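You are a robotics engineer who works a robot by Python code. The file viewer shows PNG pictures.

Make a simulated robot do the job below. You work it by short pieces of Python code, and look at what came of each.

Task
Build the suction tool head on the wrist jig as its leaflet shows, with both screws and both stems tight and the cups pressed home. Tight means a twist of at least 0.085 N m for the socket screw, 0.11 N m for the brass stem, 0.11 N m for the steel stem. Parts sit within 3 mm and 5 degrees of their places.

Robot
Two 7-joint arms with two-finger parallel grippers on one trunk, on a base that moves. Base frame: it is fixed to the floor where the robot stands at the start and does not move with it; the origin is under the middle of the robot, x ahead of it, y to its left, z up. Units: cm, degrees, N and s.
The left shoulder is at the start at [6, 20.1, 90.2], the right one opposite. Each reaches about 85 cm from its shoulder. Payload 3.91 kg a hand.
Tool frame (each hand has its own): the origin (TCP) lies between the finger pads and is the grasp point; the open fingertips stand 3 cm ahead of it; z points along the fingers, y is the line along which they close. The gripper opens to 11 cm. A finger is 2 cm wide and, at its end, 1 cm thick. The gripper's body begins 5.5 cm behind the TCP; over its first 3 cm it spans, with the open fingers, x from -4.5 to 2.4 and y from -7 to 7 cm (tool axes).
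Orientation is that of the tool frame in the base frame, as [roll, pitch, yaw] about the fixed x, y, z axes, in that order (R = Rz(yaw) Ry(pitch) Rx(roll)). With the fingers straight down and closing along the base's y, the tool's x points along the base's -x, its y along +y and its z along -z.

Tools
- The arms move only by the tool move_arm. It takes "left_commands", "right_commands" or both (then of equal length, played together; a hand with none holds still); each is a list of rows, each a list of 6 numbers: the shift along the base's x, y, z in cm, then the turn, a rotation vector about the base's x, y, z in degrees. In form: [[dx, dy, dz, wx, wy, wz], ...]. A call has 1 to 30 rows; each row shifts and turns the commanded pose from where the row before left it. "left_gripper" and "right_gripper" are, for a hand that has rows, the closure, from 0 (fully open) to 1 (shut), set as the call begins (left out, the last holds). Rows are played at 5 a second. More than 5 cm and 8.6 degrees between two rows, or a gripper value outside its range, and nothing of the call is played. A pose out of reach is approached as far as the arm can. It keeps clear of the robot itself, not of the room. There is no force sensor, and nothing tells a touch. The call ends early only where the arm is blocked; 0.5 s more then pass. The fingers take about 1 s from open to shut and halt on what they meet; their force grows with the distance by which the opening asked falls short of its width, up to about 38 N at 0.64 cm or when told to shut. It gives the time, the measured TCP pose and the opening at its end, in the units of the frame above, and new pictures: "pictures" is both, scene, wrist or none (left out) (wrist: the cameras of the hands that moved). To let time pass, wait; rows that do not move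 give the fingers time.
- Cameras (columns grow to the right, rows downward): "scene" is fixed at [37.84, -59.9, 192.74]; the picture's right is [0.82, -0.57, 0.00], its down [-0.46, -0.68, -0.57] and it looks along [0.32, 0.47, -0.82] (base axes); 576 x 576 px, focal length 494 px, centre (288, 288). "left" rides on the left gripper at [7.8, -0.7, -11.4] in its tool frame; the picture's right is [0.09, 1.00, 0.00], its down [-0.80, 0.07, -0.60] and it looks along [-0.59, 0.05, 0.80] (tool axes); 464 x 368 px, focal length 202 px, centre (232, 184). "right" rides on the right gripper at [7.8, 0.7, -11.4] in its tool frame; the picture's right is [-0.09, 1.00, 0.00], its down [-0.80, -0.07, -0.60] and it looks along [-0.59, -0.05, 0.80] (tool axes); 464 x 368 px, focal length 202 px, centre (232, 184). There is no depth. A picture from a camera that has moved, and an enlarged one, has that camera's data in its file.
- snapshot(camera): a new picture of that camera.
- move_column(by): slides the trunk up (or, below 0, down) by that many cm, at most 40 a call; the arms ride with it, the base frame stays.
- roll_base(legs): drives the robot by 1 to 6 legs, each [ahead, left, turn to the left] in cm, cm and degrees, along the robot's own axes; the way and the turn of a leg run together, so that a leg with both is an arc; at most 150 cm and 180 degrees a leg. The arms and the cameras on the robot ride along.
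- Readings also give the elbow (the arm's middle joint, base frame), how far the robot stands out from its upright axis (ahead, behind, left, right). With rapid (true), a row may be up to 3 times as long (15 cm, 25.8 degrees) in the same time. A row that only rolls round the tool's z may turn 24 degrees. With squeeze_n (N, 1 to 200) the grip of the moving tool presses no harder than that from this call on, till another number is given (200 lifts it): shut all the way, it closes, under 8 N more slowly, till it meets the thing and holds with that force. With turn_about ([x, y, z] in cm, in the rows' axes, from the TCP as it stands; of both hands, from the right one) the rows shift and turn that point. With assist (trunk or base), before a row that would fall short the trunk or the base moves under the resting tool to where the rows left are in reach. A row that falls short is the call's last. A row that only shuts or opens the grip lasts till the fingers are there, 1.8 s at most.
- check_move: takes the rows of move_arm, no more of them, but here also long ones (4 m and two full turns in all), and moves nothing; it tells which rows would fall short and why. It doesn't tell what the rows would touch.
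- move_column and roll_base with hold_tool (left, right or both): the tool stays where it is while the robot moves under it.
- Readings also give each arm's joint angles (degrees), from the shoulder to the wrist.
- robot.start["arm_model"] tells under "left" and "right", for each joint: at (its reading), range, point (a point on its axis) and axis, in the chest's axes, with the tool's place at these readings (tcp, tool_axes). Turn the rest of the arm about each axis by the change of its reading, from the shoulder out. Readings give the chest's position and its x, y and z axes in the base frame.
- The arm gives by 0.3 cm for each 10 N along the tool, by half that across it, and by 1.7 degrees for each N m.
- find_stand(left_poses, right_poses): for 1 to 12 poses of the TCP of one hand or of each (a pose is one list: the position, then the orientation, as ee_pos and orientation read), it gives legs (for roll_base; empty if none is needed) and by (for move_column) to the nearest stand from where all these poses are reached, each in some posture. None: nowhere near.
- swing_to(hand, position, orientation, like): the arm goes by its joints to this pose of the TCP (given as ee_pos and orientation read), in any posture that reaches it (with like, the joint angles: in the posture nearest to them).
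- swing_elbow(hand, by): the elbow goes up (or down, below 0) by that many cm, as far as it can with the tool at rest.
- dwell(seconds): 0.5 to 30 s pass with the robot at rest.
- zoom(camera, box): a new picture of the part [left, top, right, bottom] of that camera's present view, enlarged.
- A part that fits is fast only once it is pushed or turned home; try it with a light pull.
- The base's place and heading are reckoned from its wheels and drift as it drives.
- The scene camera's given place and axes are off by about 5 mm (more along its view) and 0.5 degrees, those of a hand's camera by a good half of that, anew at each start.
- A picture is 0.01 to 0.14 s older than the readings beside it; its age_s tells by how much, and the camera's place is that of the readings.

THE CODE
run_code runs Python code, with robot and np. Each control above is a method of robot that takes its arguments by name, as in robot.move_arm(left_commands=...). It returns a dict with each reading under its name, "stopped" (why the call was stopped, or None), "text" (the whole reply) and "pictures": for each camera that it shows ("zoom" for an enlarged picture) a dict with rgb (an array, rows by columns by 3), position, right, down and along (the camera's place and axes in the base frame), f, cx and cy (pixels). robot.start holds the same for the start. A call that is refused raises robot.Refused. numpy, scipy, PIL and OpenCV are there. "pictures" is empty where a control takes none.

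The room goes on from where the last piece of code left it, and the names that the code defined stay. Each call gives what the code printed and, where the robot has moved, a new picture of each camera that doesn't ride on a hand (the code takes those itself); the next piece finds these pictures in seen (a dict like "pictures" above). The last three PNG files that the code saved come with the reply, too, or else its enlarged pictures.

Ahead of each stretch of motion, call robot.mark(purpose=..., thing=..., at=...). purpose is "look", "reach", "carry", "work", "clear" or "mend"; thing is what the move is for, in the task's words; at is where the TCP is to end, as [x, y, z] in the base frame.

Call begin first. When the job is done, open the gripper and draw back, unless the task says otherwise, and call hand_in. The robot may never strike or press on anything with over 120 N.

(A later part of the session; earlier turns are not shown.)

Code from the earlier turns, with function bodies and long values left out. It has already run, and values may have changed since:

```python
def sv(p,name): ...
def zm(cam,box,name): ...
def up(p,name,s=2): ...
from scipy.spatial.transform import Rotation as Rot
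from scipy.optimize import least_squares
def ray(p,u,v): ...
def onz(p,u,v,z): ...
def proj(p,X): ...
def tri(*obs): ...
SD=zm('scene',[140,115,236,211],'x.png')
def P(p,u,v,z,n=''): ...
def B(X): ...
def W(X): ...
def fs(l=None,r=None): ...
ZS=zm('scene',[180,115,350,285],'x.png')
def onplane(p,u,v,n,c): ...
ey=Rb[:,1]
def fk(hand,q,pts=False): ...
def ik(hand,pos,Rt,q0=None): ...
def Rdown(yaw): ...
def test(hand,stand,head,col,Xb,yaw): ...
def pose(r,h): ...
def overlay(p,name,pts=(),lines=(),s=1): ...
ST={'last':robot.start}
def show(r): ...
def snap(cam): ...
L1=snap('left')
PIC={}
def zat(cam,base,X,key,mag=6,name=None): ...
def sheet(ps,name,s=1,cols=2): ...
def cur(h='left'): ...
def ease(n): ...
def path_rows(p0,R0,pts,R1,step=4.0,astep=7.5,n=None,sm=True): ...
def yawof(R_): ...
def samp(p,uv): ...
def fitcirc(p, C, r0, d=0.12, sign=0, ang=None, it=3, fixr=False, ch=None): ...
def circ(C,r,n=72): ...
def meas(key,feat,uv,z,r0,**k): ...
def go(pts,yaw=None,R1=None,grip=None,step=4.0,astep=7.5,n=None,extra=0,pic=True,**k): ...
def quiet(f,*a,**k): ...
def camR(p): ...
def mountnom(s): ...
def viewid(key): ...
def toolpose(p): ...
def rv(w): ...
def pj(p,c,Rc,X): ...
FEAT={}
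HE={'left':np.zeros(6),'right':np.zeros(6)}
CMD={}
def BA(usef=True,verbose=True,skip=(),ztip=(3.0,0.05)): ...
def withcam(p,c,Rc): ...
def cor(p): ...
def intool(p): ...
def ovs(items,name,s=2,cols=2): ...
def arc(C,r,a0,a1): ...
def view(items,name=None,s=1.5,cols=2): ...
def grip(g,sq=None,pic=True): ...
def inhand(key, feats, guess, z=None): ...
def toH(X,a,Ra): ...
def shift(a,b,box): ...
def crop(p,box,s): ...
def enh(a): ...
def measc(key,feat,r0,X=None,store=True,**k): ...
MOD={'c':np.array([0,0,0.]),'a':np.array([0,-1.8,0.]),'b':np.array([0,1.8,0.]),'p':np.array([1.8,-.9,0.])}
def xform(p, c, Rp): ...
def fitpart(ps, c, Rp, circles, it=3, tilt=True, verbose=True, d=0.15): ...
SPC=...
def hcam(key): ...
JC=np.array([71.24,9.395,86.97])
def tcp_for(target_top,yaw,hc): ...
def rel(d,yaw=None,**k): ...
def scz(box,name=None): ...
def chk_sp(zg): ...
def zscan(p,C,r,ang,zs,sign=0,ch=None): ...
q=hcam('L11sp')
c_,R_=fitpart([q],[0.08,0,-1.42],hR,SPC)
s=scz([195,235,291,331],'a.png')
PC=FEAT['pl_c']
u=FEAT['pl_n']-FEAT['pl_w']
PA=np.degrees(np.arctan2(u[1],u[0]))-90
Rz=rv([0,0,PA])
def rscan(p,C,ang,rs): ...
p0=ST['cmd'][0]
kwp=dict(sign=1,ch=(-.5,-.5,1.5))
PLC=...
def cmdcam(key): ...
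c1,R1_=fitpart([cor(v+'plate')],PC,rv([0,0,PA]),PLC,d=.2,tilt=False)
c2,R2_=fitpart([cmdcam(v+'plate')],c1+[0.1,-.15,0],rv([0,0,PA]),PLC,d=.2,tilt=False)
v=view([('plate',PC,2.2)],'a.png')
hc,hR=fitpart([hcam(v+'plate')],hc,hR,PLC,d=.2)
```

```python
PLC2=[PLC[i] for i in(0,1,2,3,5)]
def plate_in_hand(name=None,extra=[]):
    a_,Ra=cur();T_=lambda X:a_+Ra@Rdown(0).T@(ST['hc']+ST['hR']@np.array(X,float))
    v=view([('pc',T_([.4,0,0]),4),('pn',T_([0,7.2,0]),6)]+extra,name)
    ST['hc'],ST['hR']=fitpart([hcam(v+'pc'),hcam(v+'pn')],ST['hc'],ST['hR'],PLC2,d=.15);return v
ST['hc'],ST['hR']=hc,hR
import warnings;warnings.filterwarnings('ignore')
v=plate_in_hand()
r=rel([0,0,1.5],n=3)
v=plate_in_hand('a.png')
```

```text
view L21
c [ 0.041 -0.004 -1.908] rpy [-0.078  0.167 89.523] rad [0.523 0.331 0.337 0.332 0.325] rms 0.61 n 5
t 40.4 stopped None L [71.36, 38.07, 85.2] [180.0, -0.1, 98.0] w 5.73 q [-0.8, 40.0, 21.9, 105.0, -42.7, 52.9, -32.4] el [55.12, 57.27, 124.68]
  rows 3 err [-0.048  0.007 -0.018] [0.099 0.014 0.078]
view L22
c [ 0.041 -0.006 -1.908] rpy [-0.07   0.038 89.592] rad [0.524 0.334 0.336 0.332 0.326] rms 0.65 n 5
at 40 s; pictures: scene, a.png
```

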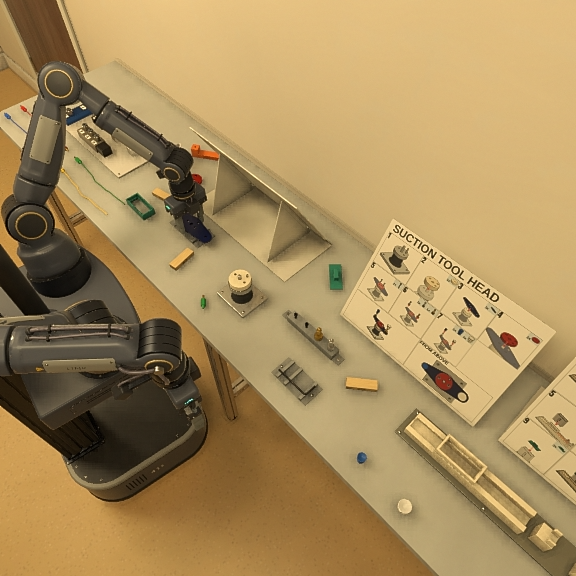

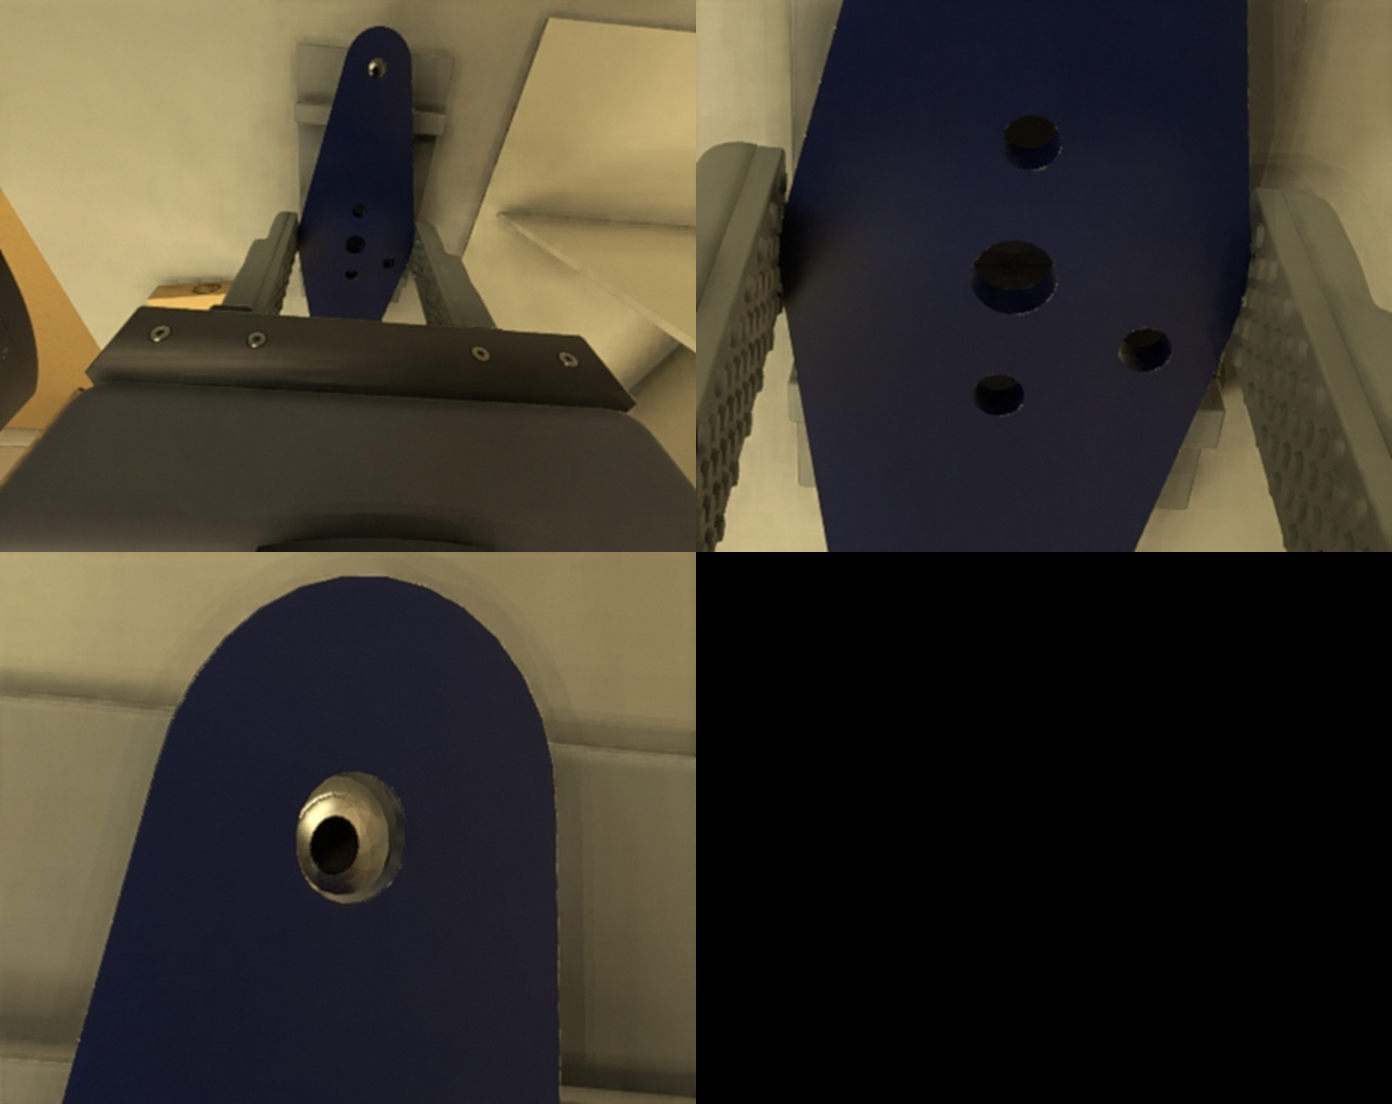

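```python
JA=8.85;JCMD=np.array([71.03,9.34])
yaw=JA-Rot.from_matrix(ST['hR']).as_euler('xyz',degrees=True)[2]
Ph=tcp_for([JCMD[0],JCMD[1],89.9+0.45+0.6],yaw,ST['hc']);print(yaw,Ph)
robot.mark(purpose='carry',thing='arm plate',at=[float(Ph[0]),float(Ph[1]),91.5])
p0=ST['cmd'][0]
r=go([[p0[0],p0[1]-1,94.5],[71.2,22,95.2],[Ph[0],Ph[1]+1.0,95],Ph],yaw=yaw,step=3.2)
v=plate_in_hand('a.png',[('base',JC+[-.6,4,-5.8],3)])
s=scz([195,235,291,331],'b.png')
```

```text
-80.7418173133836 [71.029  9.382 92.858]
t 43.8 stopped None L [71.08, 9.42, 92.83] [-180.0, -0.3, 99.0] w 5.73 q [-35.5, 63.8, 25.7, 62.0, -36.4, 77.7, -15.8] el [58.4, 37.35, 120.06]
  rows 14 err [ 0.051  0.038 -0.028] [ 0.296  0.048 -0.258]
view L23
c [ 0.04  -0.004 -1.9  ] rpy [-0.234  1.989 89.562] rad [0.532 0.323 0.352 0.364 0.335] rms 1.14 n 5
at 44 s; pictures: scene, a.png, b.png
```

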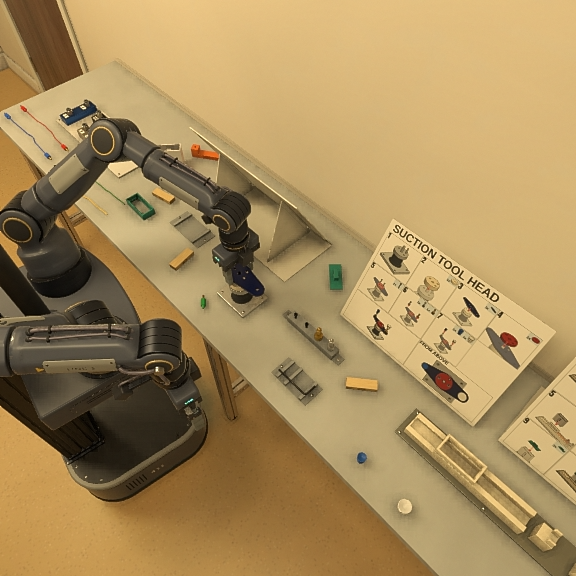

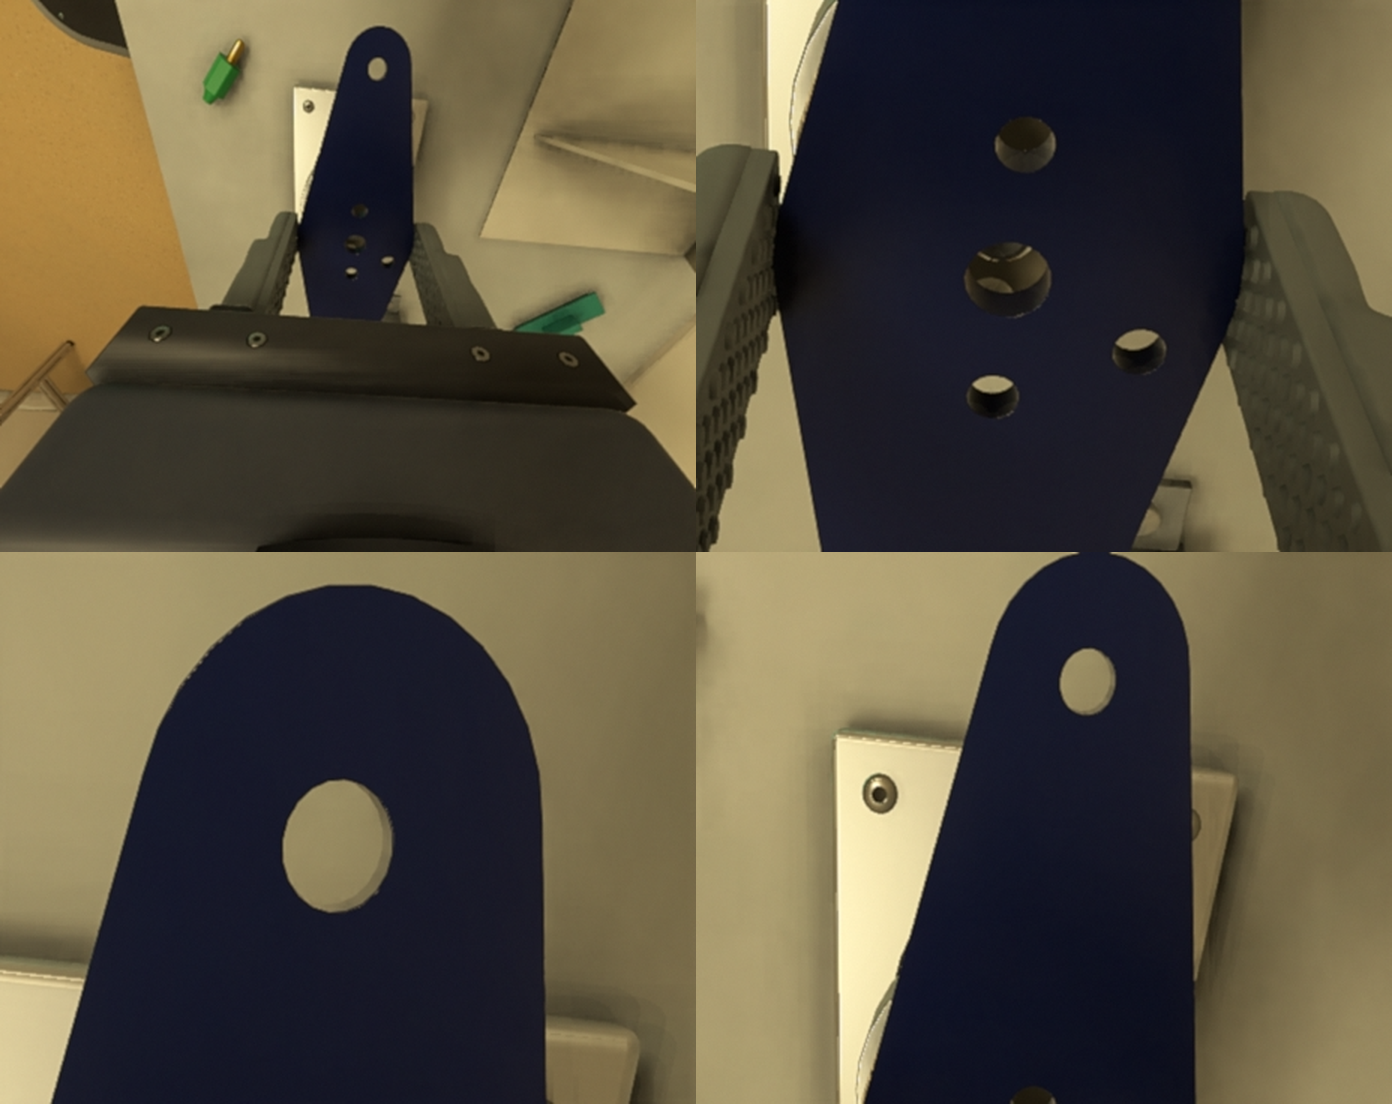

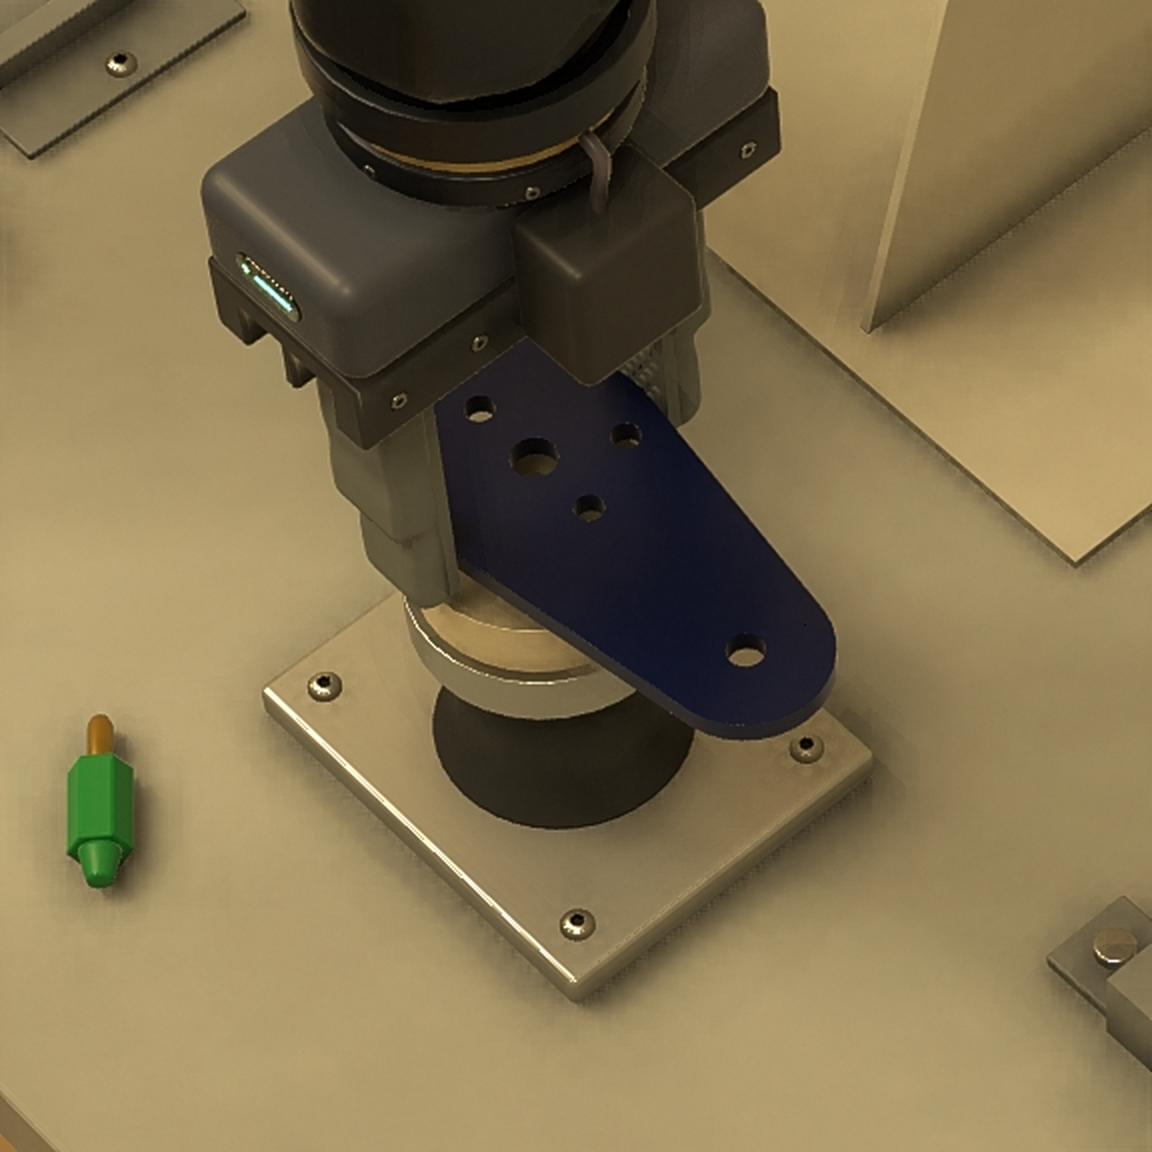

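```python
def locate(v,hand_obs,scene_obs,verbose=True):
    # hand_obs: (key,u,v,worldpoint); scene_obs: (key,u,v,point in the flipped hand frame)
    a0,Ra0=toolpose(PIC[v+'full']);a0=(2*a0+CMD[v][0])/3;Ra0=Rot.from_matrix([Ra0,Ra0,CMD[v][1]]).mean().as_matrix();t,Rm=HE['mount']
    def f(x):
        a=a0+x[:3];Ra=rv(x[3:])@Ra0;res=list(x/[.08,.08,.08,.12,.12,.12])
        for k,u,w,X in hand_obs:res+=list((pj(PIC[k],a+Ra@t,Ra@Rm,X)-(u,w))/1.2)
        for k,u,w,X in scene_obs:res+=list((proj(cor(k),a+Ra@Rdown(0).T@X)-(u,w))/0.5)
        return np.array(res)
    s_=least_squares(f,np.zeros(6));a=a0+s_.x[:3];Ra=rv(s_.x[3:])@Ra0
    if verbose:print('tool',a,'-cmd',a-CMD[v][0],'res',np.round(s_.fun,1))
    return a,Ra
hc,hR=fitpart([hcam(v+'pc'),hcam(v+'pn')],[0.041,-.006,-1.908],rv([0,0,89.59]),[(C,r_,dict(sign=0,d=.04),.01) for (C,_,_,_),r_ in zip(PLC2,(.524,.334,.336,.332,.326))],it=2)
ST['hc'],ST['hR']=hc,hR
def plate_scene(s,hc,hR):
    a_,Ra=cur();so=[]
    for X,r0 in [(MOD['c'],.52),(MOD['a'],.33),(MOD['b'],.33),(MOD['p'],.33),(np.array([0,-6.8,0]),.41)]:
        Xh=hc+hR@X;f=fitcirc(cor(s),a_+Ra@Rdown(0).T@Xh,r0,d=.15,sign=1,ch=(-1,-1,1.5));so.append((s,*f['uv'],Xh));print(f['C'],round(f['r'],3),f['n'])
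    return so
so=plate_scene(s,hc,hR)
a,Ra=locate(v,[(v+'base',(879-696)/1.5,(795-552)/1.5,FEAT['j_s1'])],so)
cw=a+Ra@Rdown(0).T@hc;print('plate',cw,Rot.from_matrix(Ra@Rdown(0).T@hR).as_euler('xyz',degrees=True),'offset',cw-FEAT['j_rim'],FEAT['j_pin'])
```

```text
c [ 0.039 -0.003 -1.915] rpy [ 0.049  0.249 89.591] rad [0.53  0.344 0.345 0.343 0.321] rms 0.73 n 5
[71.21   9.386 90.915] 0.545 45
[71.475  7.605 90.904] 0.357 49
[70.93  11.148 90.925] 0.349 42
[73.13   8.774 90.901] 0.347 54
[72.234  2.66  90.873] 0.427 63
tool [71.19   9.389 92.867] -cmd [0.161 0.007 0.009] res [ 1.7  0.8  0.1  0.3 -0.3 -0.1  0.4 -0.4 -0.1  0.3  0.1 -0.  -0.2 -0.4 -0.1  0.5 -0.1 -0.2]
plate [71.193  9.356 90.952] [0.224 0.232 8.668] offset [ 0.064 -0.048  3.959] [71.101  9.41  89.914]
at 44 s; pictures: none, as the robot has not moved
```

```python
def seq(steps,yaw=None,pic=True,**k):
    # explicit rows: list of [dx,dy,dz,dyaw]
    rows=[[float(s_[0]),float(s_[1]),float(s_[2]),0.,0.,float(s_[3]) if len(s_)>3 else 0.] for s_ in steps]
    r=robot.move_arm(left_commands=rows,pictures='wrist' if pic else 'none',**k);show(r)
    A=np.array(rows).sum(0);ST['cmd']=(ST['cmd'][0]+A[:3],rv([0,0,A[5]])@ST['cmd'][1])
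    pm,Rm=cur();print('  rows',len(rows),'err',pm-ST['cmd'][0],np.degrees(Rot.from_matrix(Rm@ST['cmd'][1].T).as_rotvec()))
    if r['stopped'] or 'short' in r['text']: print(r['text'][:600])
    if pic: ST['pic']=r['pictures']['left']
    return r
r=seq([[-.07,.05,-.1,.2],[0,0,-.2],[0,0,-.25],[0,0,-.3],[0,0,-.25]])
PLC2=[(C,r_,dict(sign=0,d=.05),.01) for (C,_,_,_),r_ in zip(PLC2,(.53,.344,.345,.343,.321))]
v=plate_in_hand('a.png',[('base',JC+[-.6,4,-5.8],3)])
s=scz([195,235,291,331],'b.png')
```

```text
t 45.1 stopped None L [70.95, 9.62, 91.78] [179.6, 0.2, 99.4] w 5.73 q [-35.1, 63.8, 25.3, 64.1, -36.8, 75.2, -14.7] el [58.27, 37.32, 120.43]
  rows 5 err [-0.009  0.188  0.022] [-0.132 -0.427 -0.057]
view L24
c [ 0.041 -0.004 -1.916] rpy [-0.107 -0.043 89.565] rad [0.527 0.343 0.344 0.33  0.322] rms 0.77 n 5
at 45 s; pictures: scene, a.png, b.png
```

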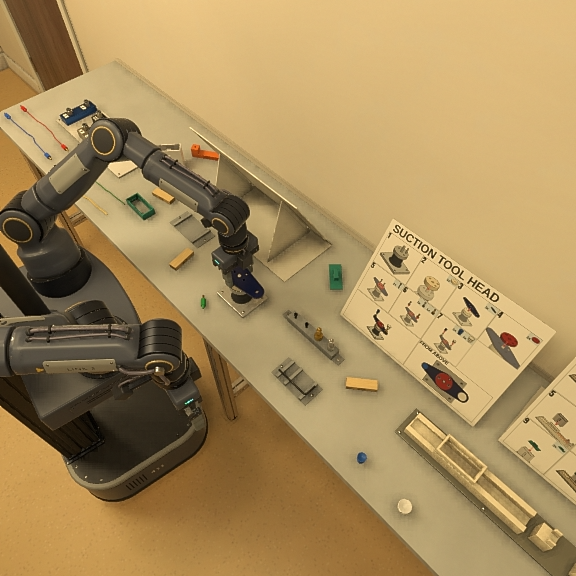

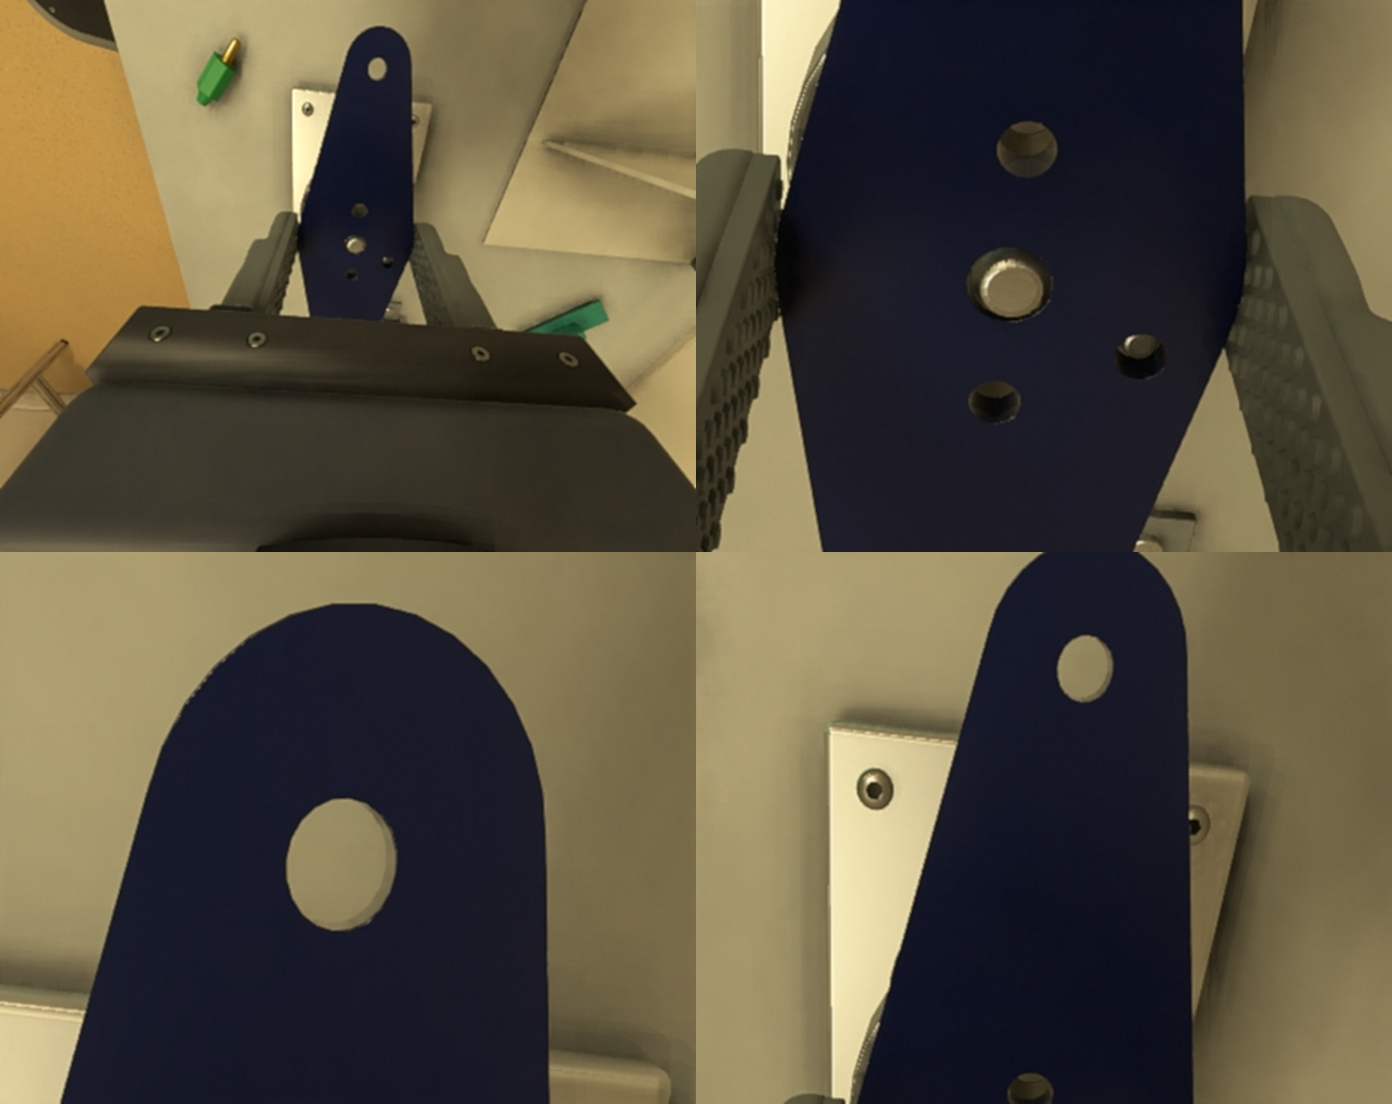

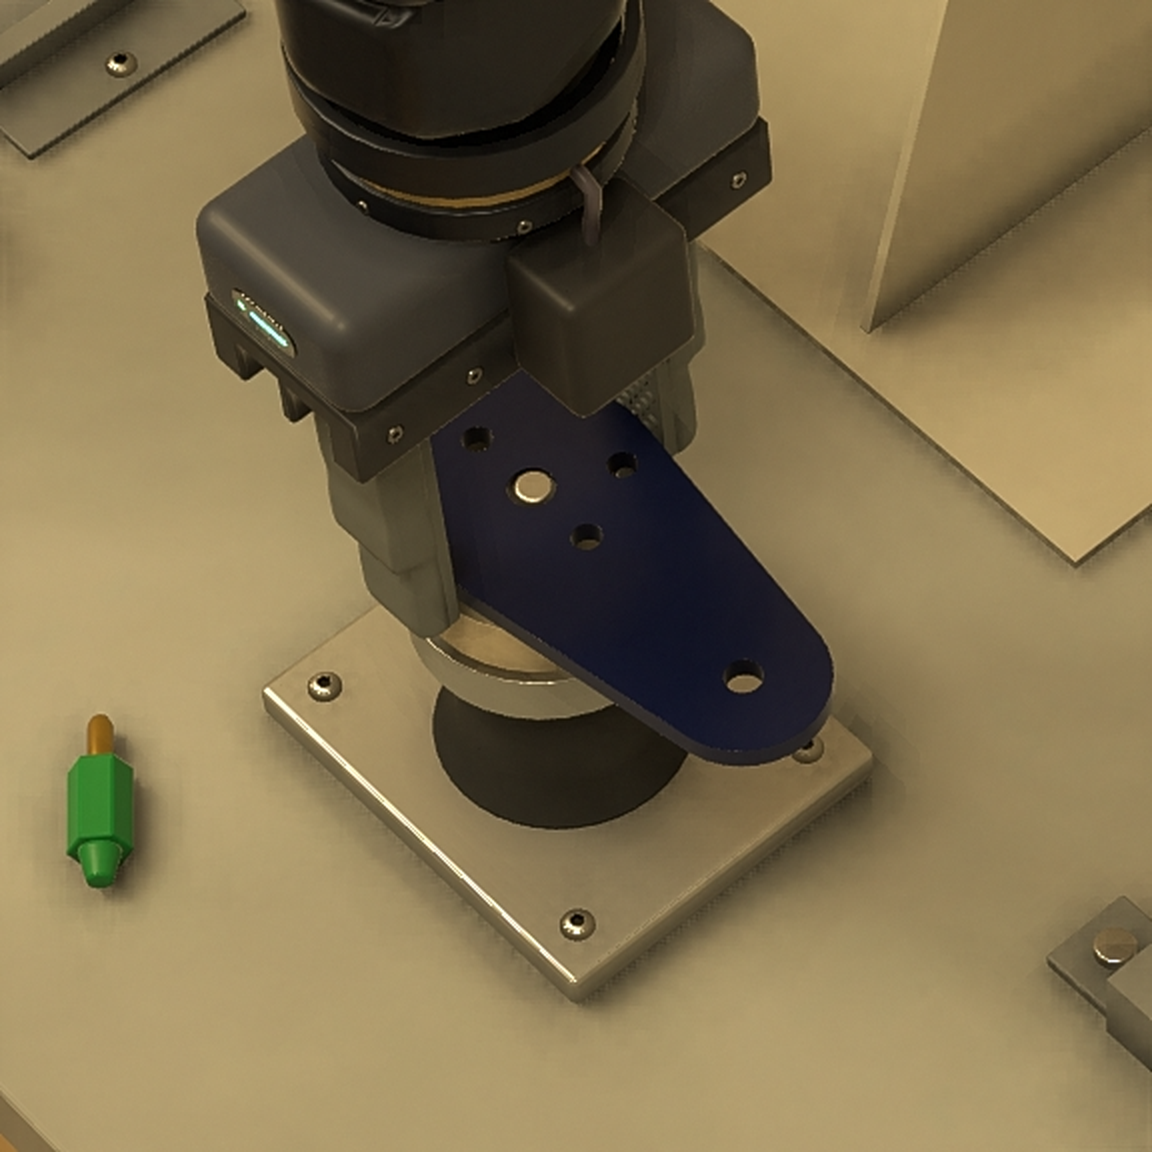

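```python
r=seq([[0,0,-.2],[0,0,-.22],[0,0,-.2]])
v=plate_in_hand()
robot.mark(purpose='clear',thing='arm plate',at=[71.0,10.0,96.0])
r=grip(0.35)
v=plate_in_hand('a.png',[('base',JC+[-.6,4,-5.8],3)])
s=scz([195,235,291,331],'b.png')
so=plate_scene(s,ST['hc'],ST['hR'])
a,Ra=locate(v,[],so);print(a+Ra@Rdown(0).T@ST['hc'])
for (k,u,w,_),n in zip(so,'cabpw'):print(n,onz(cor(k),u,w,89.25))
```

```text
t 45.9 stopped None L [70.91, 9.63, 91.58] [179.5, 0.2, 99.5] w 5.73 q [-35.1, 64.0, 25.1, 64.3, -36.9, 74.8, -14.6] el [58.22, 37.1, 120.01]
  rows 3 err [-0.049  0.198  0.442] [-0.115 -0.526  0.043]
view L25
c [ 0.041 -0.004 -1.916] rpy [-0.097  0.343 89.57 ] rad [0.529 0.344 0.344 0.338 0.322] rms 0.70 n 5
t 46.7 stopped None L [71.13, 9.57, 91.14] [180.0, 0.1, 99.5] w 7.13 q [-34.9, 64.5, 25.1, 64.0, -36.8, 74.9, -14.8] el [58.7, 37.04, 119.91]
view L26
c [ 0.097 -0.052 -1.889] rpy [ 0.098  1.549 89.388] rad [0.535 0.343 0.345 0.307 0.321] rms 0.88 n 5
[71.105  9.418 89.251] 0.54 43
[71.389  7.633 89.251] 0.348 51
[70.834 11.195 89.251] 0.361 45
[73.04   8.834 89.202] 0.343 42
[72.166  2.692 89.251] 0.423 56
tool [71.13   9.489 91.198] -cmd [0.171 0.058 0.059] res [ 0.6  0.2  0.4  0.  -0.1  0.2  0.2 -0.2 -0.1 -0.3 -0.2 -0.1  0.2  1.  -0.2 -0.1]
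[71.094  9.383 89.309]
c [71.105  9.419 89.25 ]
a [71.389  7.634 89.25 ]
b [70.835 11.196 89.25 ]
p [73.024  8.803 89.25 ]
w [72.167  2.693 89.25 ]
at 47 s; pictures: scene, a.png, b.png
```

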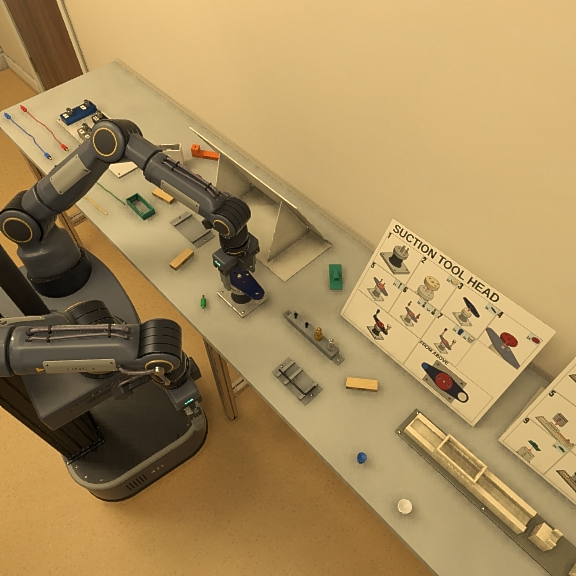

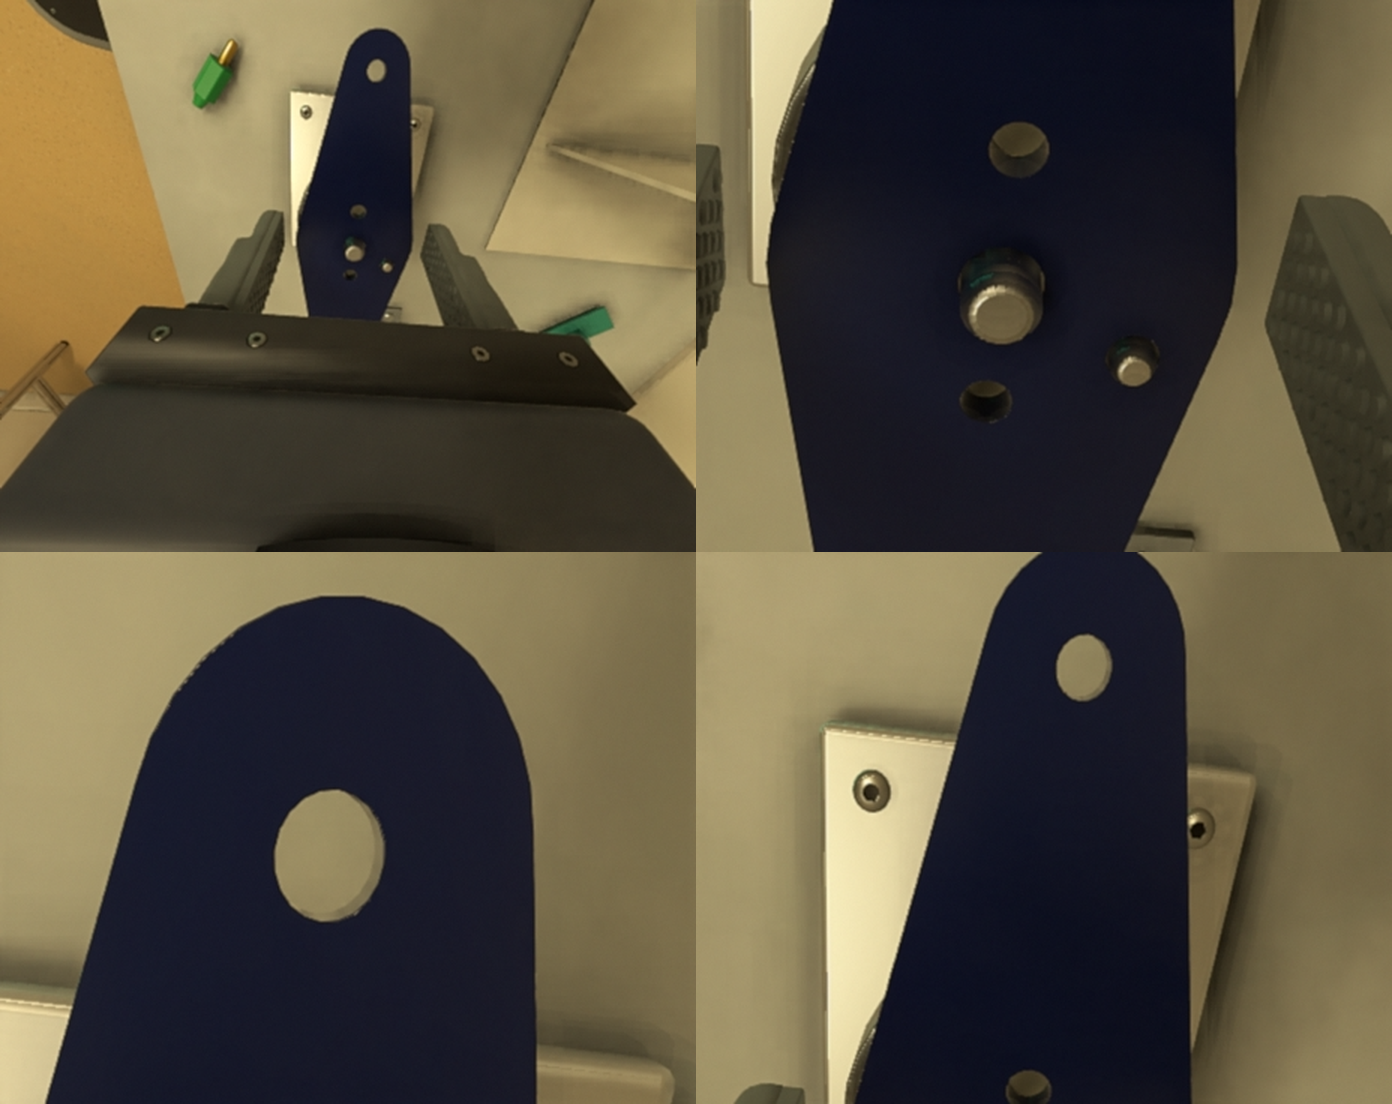

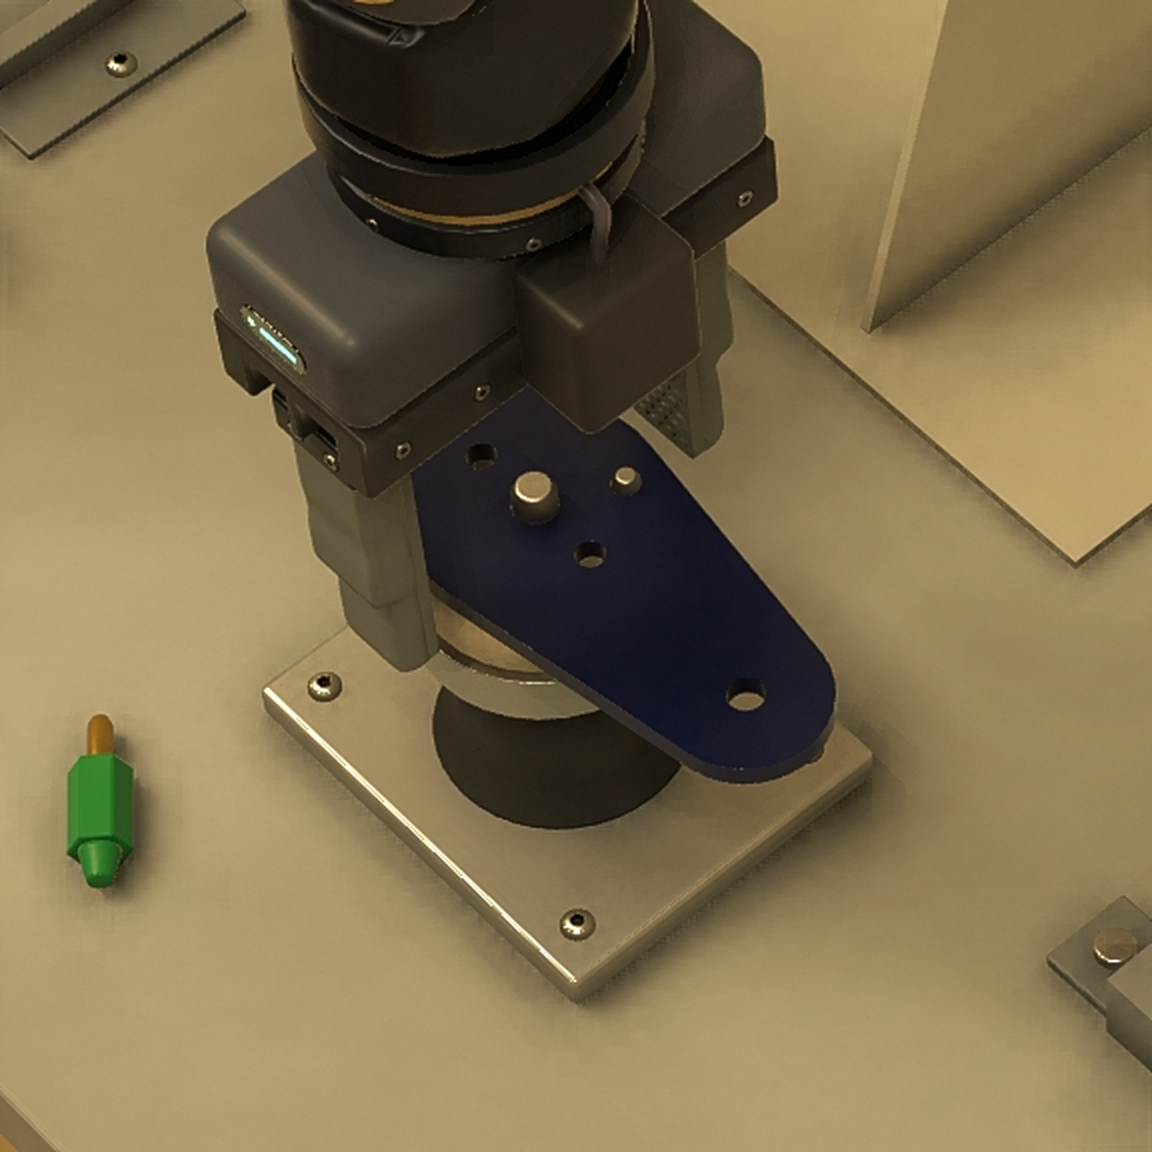

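```python
ZS['key']='S_st';L1['key']='L1full';L1['cam']='left';L1['rd']=PIC['L1cap']['rd']
Xc,e=tri((cor(ZS),34,42),(cor(L1),447/2,320/2));print('stand top corner',Xc,B(Xc),e)
SD['key']='SD'
for a_,b_ in[((243,211),(1311-696,419)),]:
    Xb,e=tri((cor(SD),*a_),(cor('L1cap'),b_[0]/1.5,b_[1]/1.5));print('box corner',Xb,e)
CC=FEAT['cp_c'];print(B(CC))
p0,R0_=ST['cmd']
pts=[p0+[0,0.3,4.5],[68.5,33,97],[72,55,96],[80,58,91.5],[CC[0],CC[1],88]]
rows=path_rows(p0,R0_,pts,Rdown(-60),4.2);print(len(rows),robot.check_move(left_commands=rows+[[0,0,-4.9,0,0,0]])['text'])
# predicted wrist and forearm along the path
ch=np.array(ST['last']['chest position']);Rc=np.array(ST['last']['chest axes']).T;q=np.array(ST['last']['left_joint angles']);p=p0.copy();R_=R0_.copy()
for i,row in enumerate(rows+[[0,0,-2.4,0,0,0]]*2):
    p=p+row[:3];R_=rv(row[3:])@R_;q,e=ik('left',Rc.T@(p-ch),Rc.T@R_,q);J=[Rc@x+ch for x in fk('left',q,True)[2]]
    seg=np.linspace(0,1,20)[:,None];fa=J[3]*(1-seg)+J[5]*seg;ha=J[5]*(1-seg)+p*seg
    edge=Xc-np.linspace(0,42,43)[:,None]*ey
    d=lambda A:np.linalg.norm(A[:,None]-edge[None],axis=2).min()
    print(i,np.round(p,1),np.round(J[3]),round(d(fa),1),round(d(ha),1))
```

```text
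stand top corner [ 81.901  50.891 104.835] [ 88.854  37.452 104.835] [0.03261313878306943, 0.03261313878307608]
box corner [82.206 63.563 88.073] [0.055976789972897685, 0.05597678997287059]
[90.006 43.31  80.818]
17 every row is in reach
0 [71.   9.5 92.2] [ 58.  37. 120.] 19.0 17.3
1 [70.8 10.9 94.6] [ 58.  38. 122.] 20.0 17.2
2 [70.4 14.8 95.7] [ 57.  42. 124.] 20.4 17.0
3 [70.  18.8 96.1] [ 56.  45. 125.] 20.5 16.8
4 [69.6 22.8 96.4] [ 55.  49. 126.] 20.5 16.6
5 [69.3 26.9 96.6] [ 53.  51. 127.] 20.3 16.2
6 [69.2 30.9 96.7] [ 51.  54. 128.] 19.9 15.7
7 [69.3 35.  96.7] [ 50.  56. 129.] 19.4 14.9
8 [69.6 39.  96.7] [ 48.  58. 129.] 18.6 14.0
9 [70.1 43.1 96.5] [ 46.  59. 129.] 17.7 12.9
10 [70.8 47.1 96.3] [ 46.  60. 129.] 16.6 11.5
11 [71.9 51.  95.9] [ 45.  61. 129.] 15.3 10.0
12 [73.6 54.5 95. ] [ 46.  62. 128.] 14.0 9.0
13 [76.5 56.7 93.4] [ 49.  63. 127.] 12.1 7.9
14 [79.8 57.6 91.2] [ 52.  63. 125.] 9.8 7.0
15 [81.6 57.1 88.8] [ 54.  62. 123.] 7.7 6.3
16 [82.1 56.9 88. ] [ 55.  62. 122.] 7.0 6.0
17 [82.1 56.9 85.6] [ 56.  62. 121.] 6.1 6.0
18 [82.1 56.9 83.2] [ 56.  63. 120.] 6.1 6.1
at 47 s; pictures: scene
```

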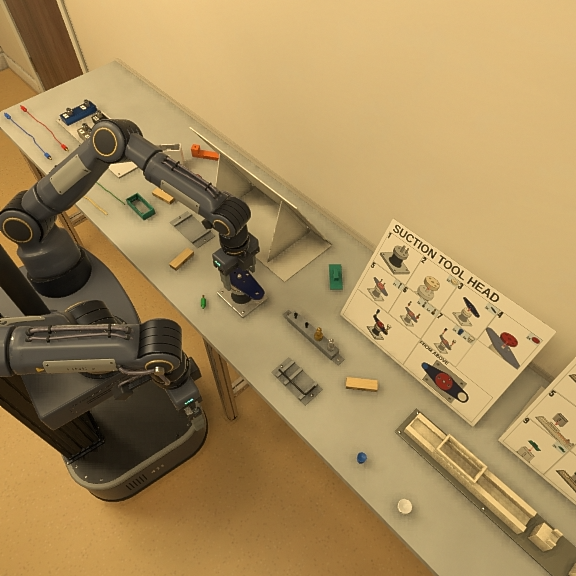

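```python
def Rlean(yaw,lean): # lean>0: wrist toward the camera side
    R_=Rdown(yaw);ax=np.cross([0,0,1.],R_[:,0]);return rv(ax*lean)@R_
Rg=Rlean(-72,4);print(Rg)
tip=np.array([CC[0],CC[1],80.15]);Pg=np.array([CC[0],CC[1],80.5])-Rg[:,2]*(3-0.35);print(Pg)
robot.mark(purpose='reach',thing='red cap',at=[float(x) for x in Pg])
pts=[p0+[0,0.3,4.5],[68.5,33,97],[72,55,96],[80,58.5,92],Pg-Rg[:,2]*5]
r=go(pts,R1=Rg,step=4.2,grip=0.35)
v=view([('cap',CC,3.5)],'a.png')
kwc=dict(sign=1,ch=(-1,1,0))
CPC=[(MOD['c'],.53,dict(sign=1,ch=(-1,.5,0)),.01),(MOD['a'],.34,dict(sign=1,ch=(1,-1,0)),.01),(MOD['b'],.34,dict(sign=1,ch=(1,-1,0)),.01),(MOD['p'],.34,dict(sign=1,ch=(1,-1,0)),.01),(MOD['c'],2.686,dict(sign=-1,ch=(1,-1,0)),.003)]
CPC[0]=(MOD['c'],.53,dict(sign=1,ch=(1,-1,0)),.01)
c1,R1_=fitpart([cor(v+'cap')],CC,rv([0,0,-50.5]),CPC,d=.25,tilt=False)
c2,R2_=fitpart([cmdcam(v+'cap')],c1,rv([0,0,-50.5]),CPC,d=.25,tilt=False)
s=scz([130,60,280,210],'b.png')
```

```text
[[-0.308  0.951  0.022]
 [ 0.949  0.309 -0.066]
 [-0.07   0.    -0.998]]
[82.065 57.033 83.144]
t 51.3 stopped None L [81.85, 57.56, 88.49] [-179.9, 4.1, 107.9] w 7.13 q [19.4, 39.5, 18.6, 80.0, -31.4, 63.0, -63.0] el [53.74, 64.33, 122.22]
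  rows 17 err [-0.107  0.195  0.359] [-0.126  0.064 -0.107]
view L27
c [82.044 56.898 80.761] rpy [  0.      0.    -50.491] rad [0.516 0.322 0.326 0.321 2.686] rms 0.99 n 5
c [82.11  56.86  80.536] rpy [  0.      0.    -50.451] rad [0.516 0.322 0.326 0.321 2.686] rms 0.99 n 5
at 51 s; pictures: scene, a.png, b.png
```

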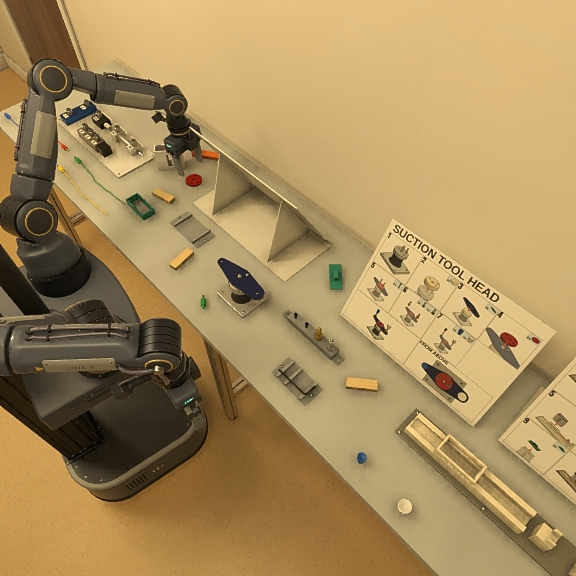

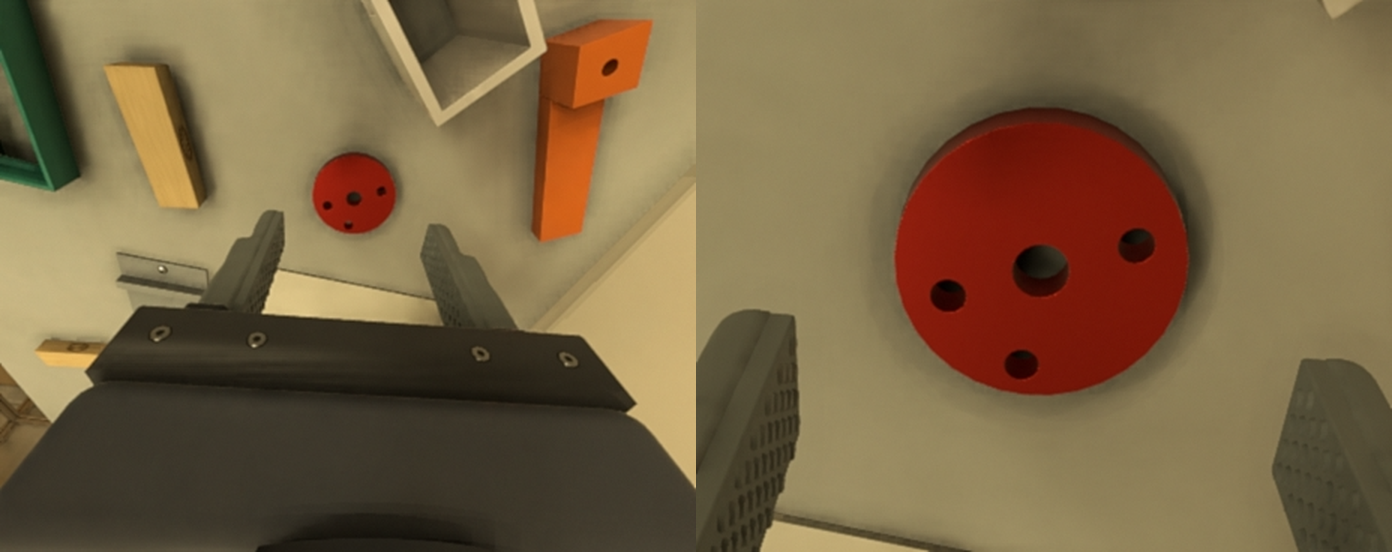

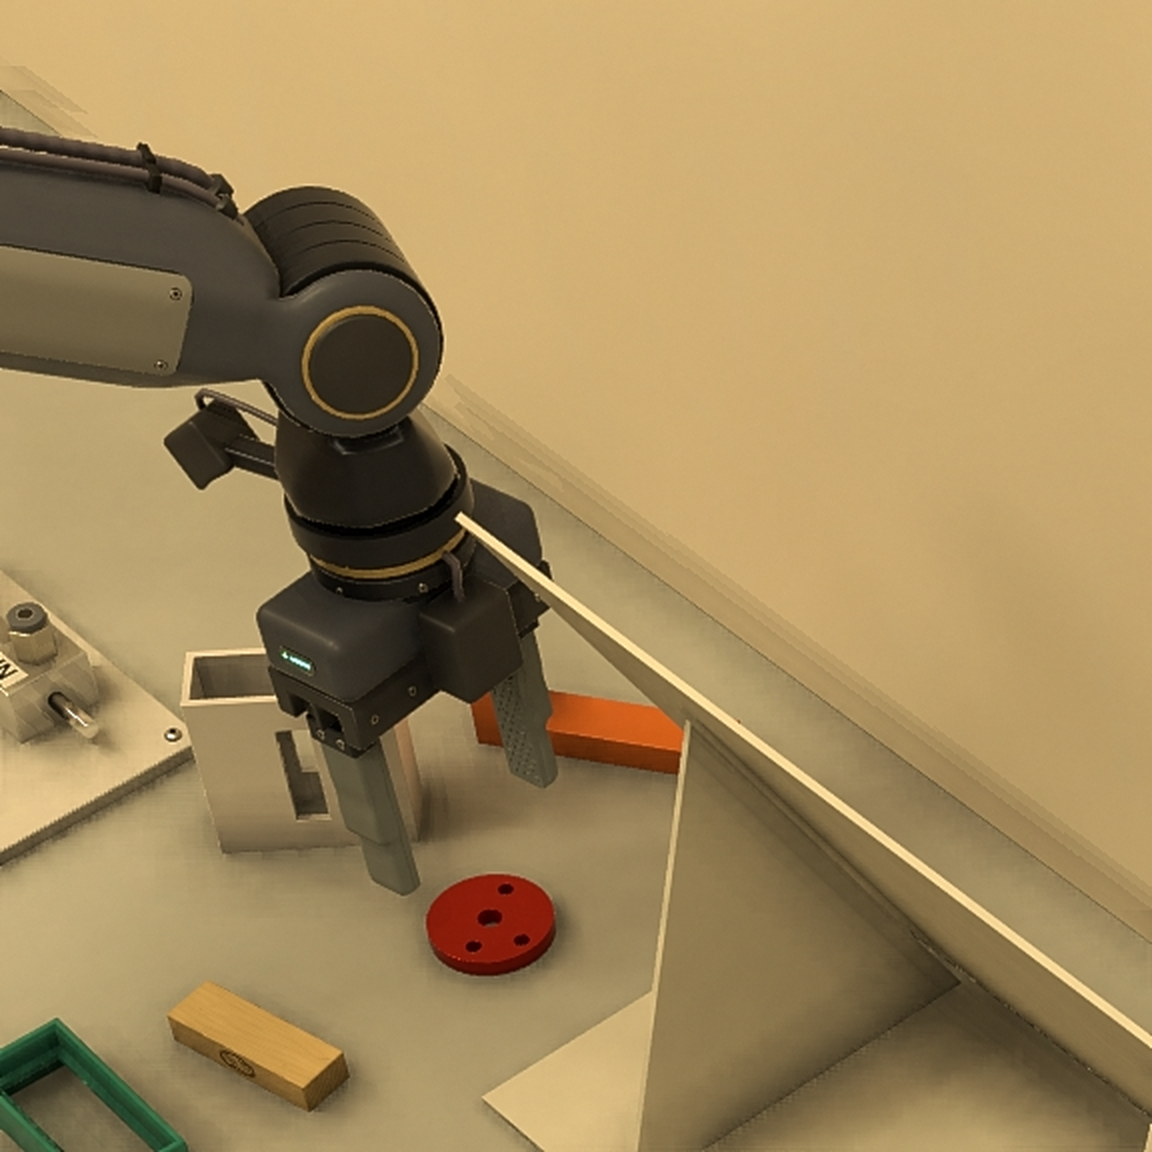

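```python
Pg=np.array([c2[0],c2[1],80.4])-Rg[:,2]*(3-0.33)
r=go([Pg],step=2.2)
v=view([('cap',CC,3.2)],'a.png')
Rh0=Rdown(0)@Rg.T@rv([0,0,-50.5])
hc,hR=fitpart([hcam(v+'cap')],[0,0,-2.35],Rh0,CPC,d=.25)
print('thickness',zscan(xform(hcam(v+'cap'),hc,hR),[0,0,0],2.686,np.arange(130,190),np.arange(-1.3,.3,.01)))
```

```text
t 52.5 stopped None L [82.08, 57.13, 83.3] [-179.9, 4.1, 107.9] w 7.13 q [20.7, 44.6, 18.1, 81.4, -34.5, 57.0, -61.0] el [55.65, 64.55, 119.96]
  rows 4 err [0.028 0.093 0.237] [-0.126  0.064 -0.107]
view L28
c [-0.007 -0.097 -2.398] rpy [ 1.552  3.788 21.532] rad [0.518 0.324 0.327 0.326 2.689] rms 0.92 n 5
thickness [(-0.77, 4.39), (0.03, 1.07), (-0.03, 0.98), (-0.61, 0.79)]
at 53 s; pictures: scene, a.png
```

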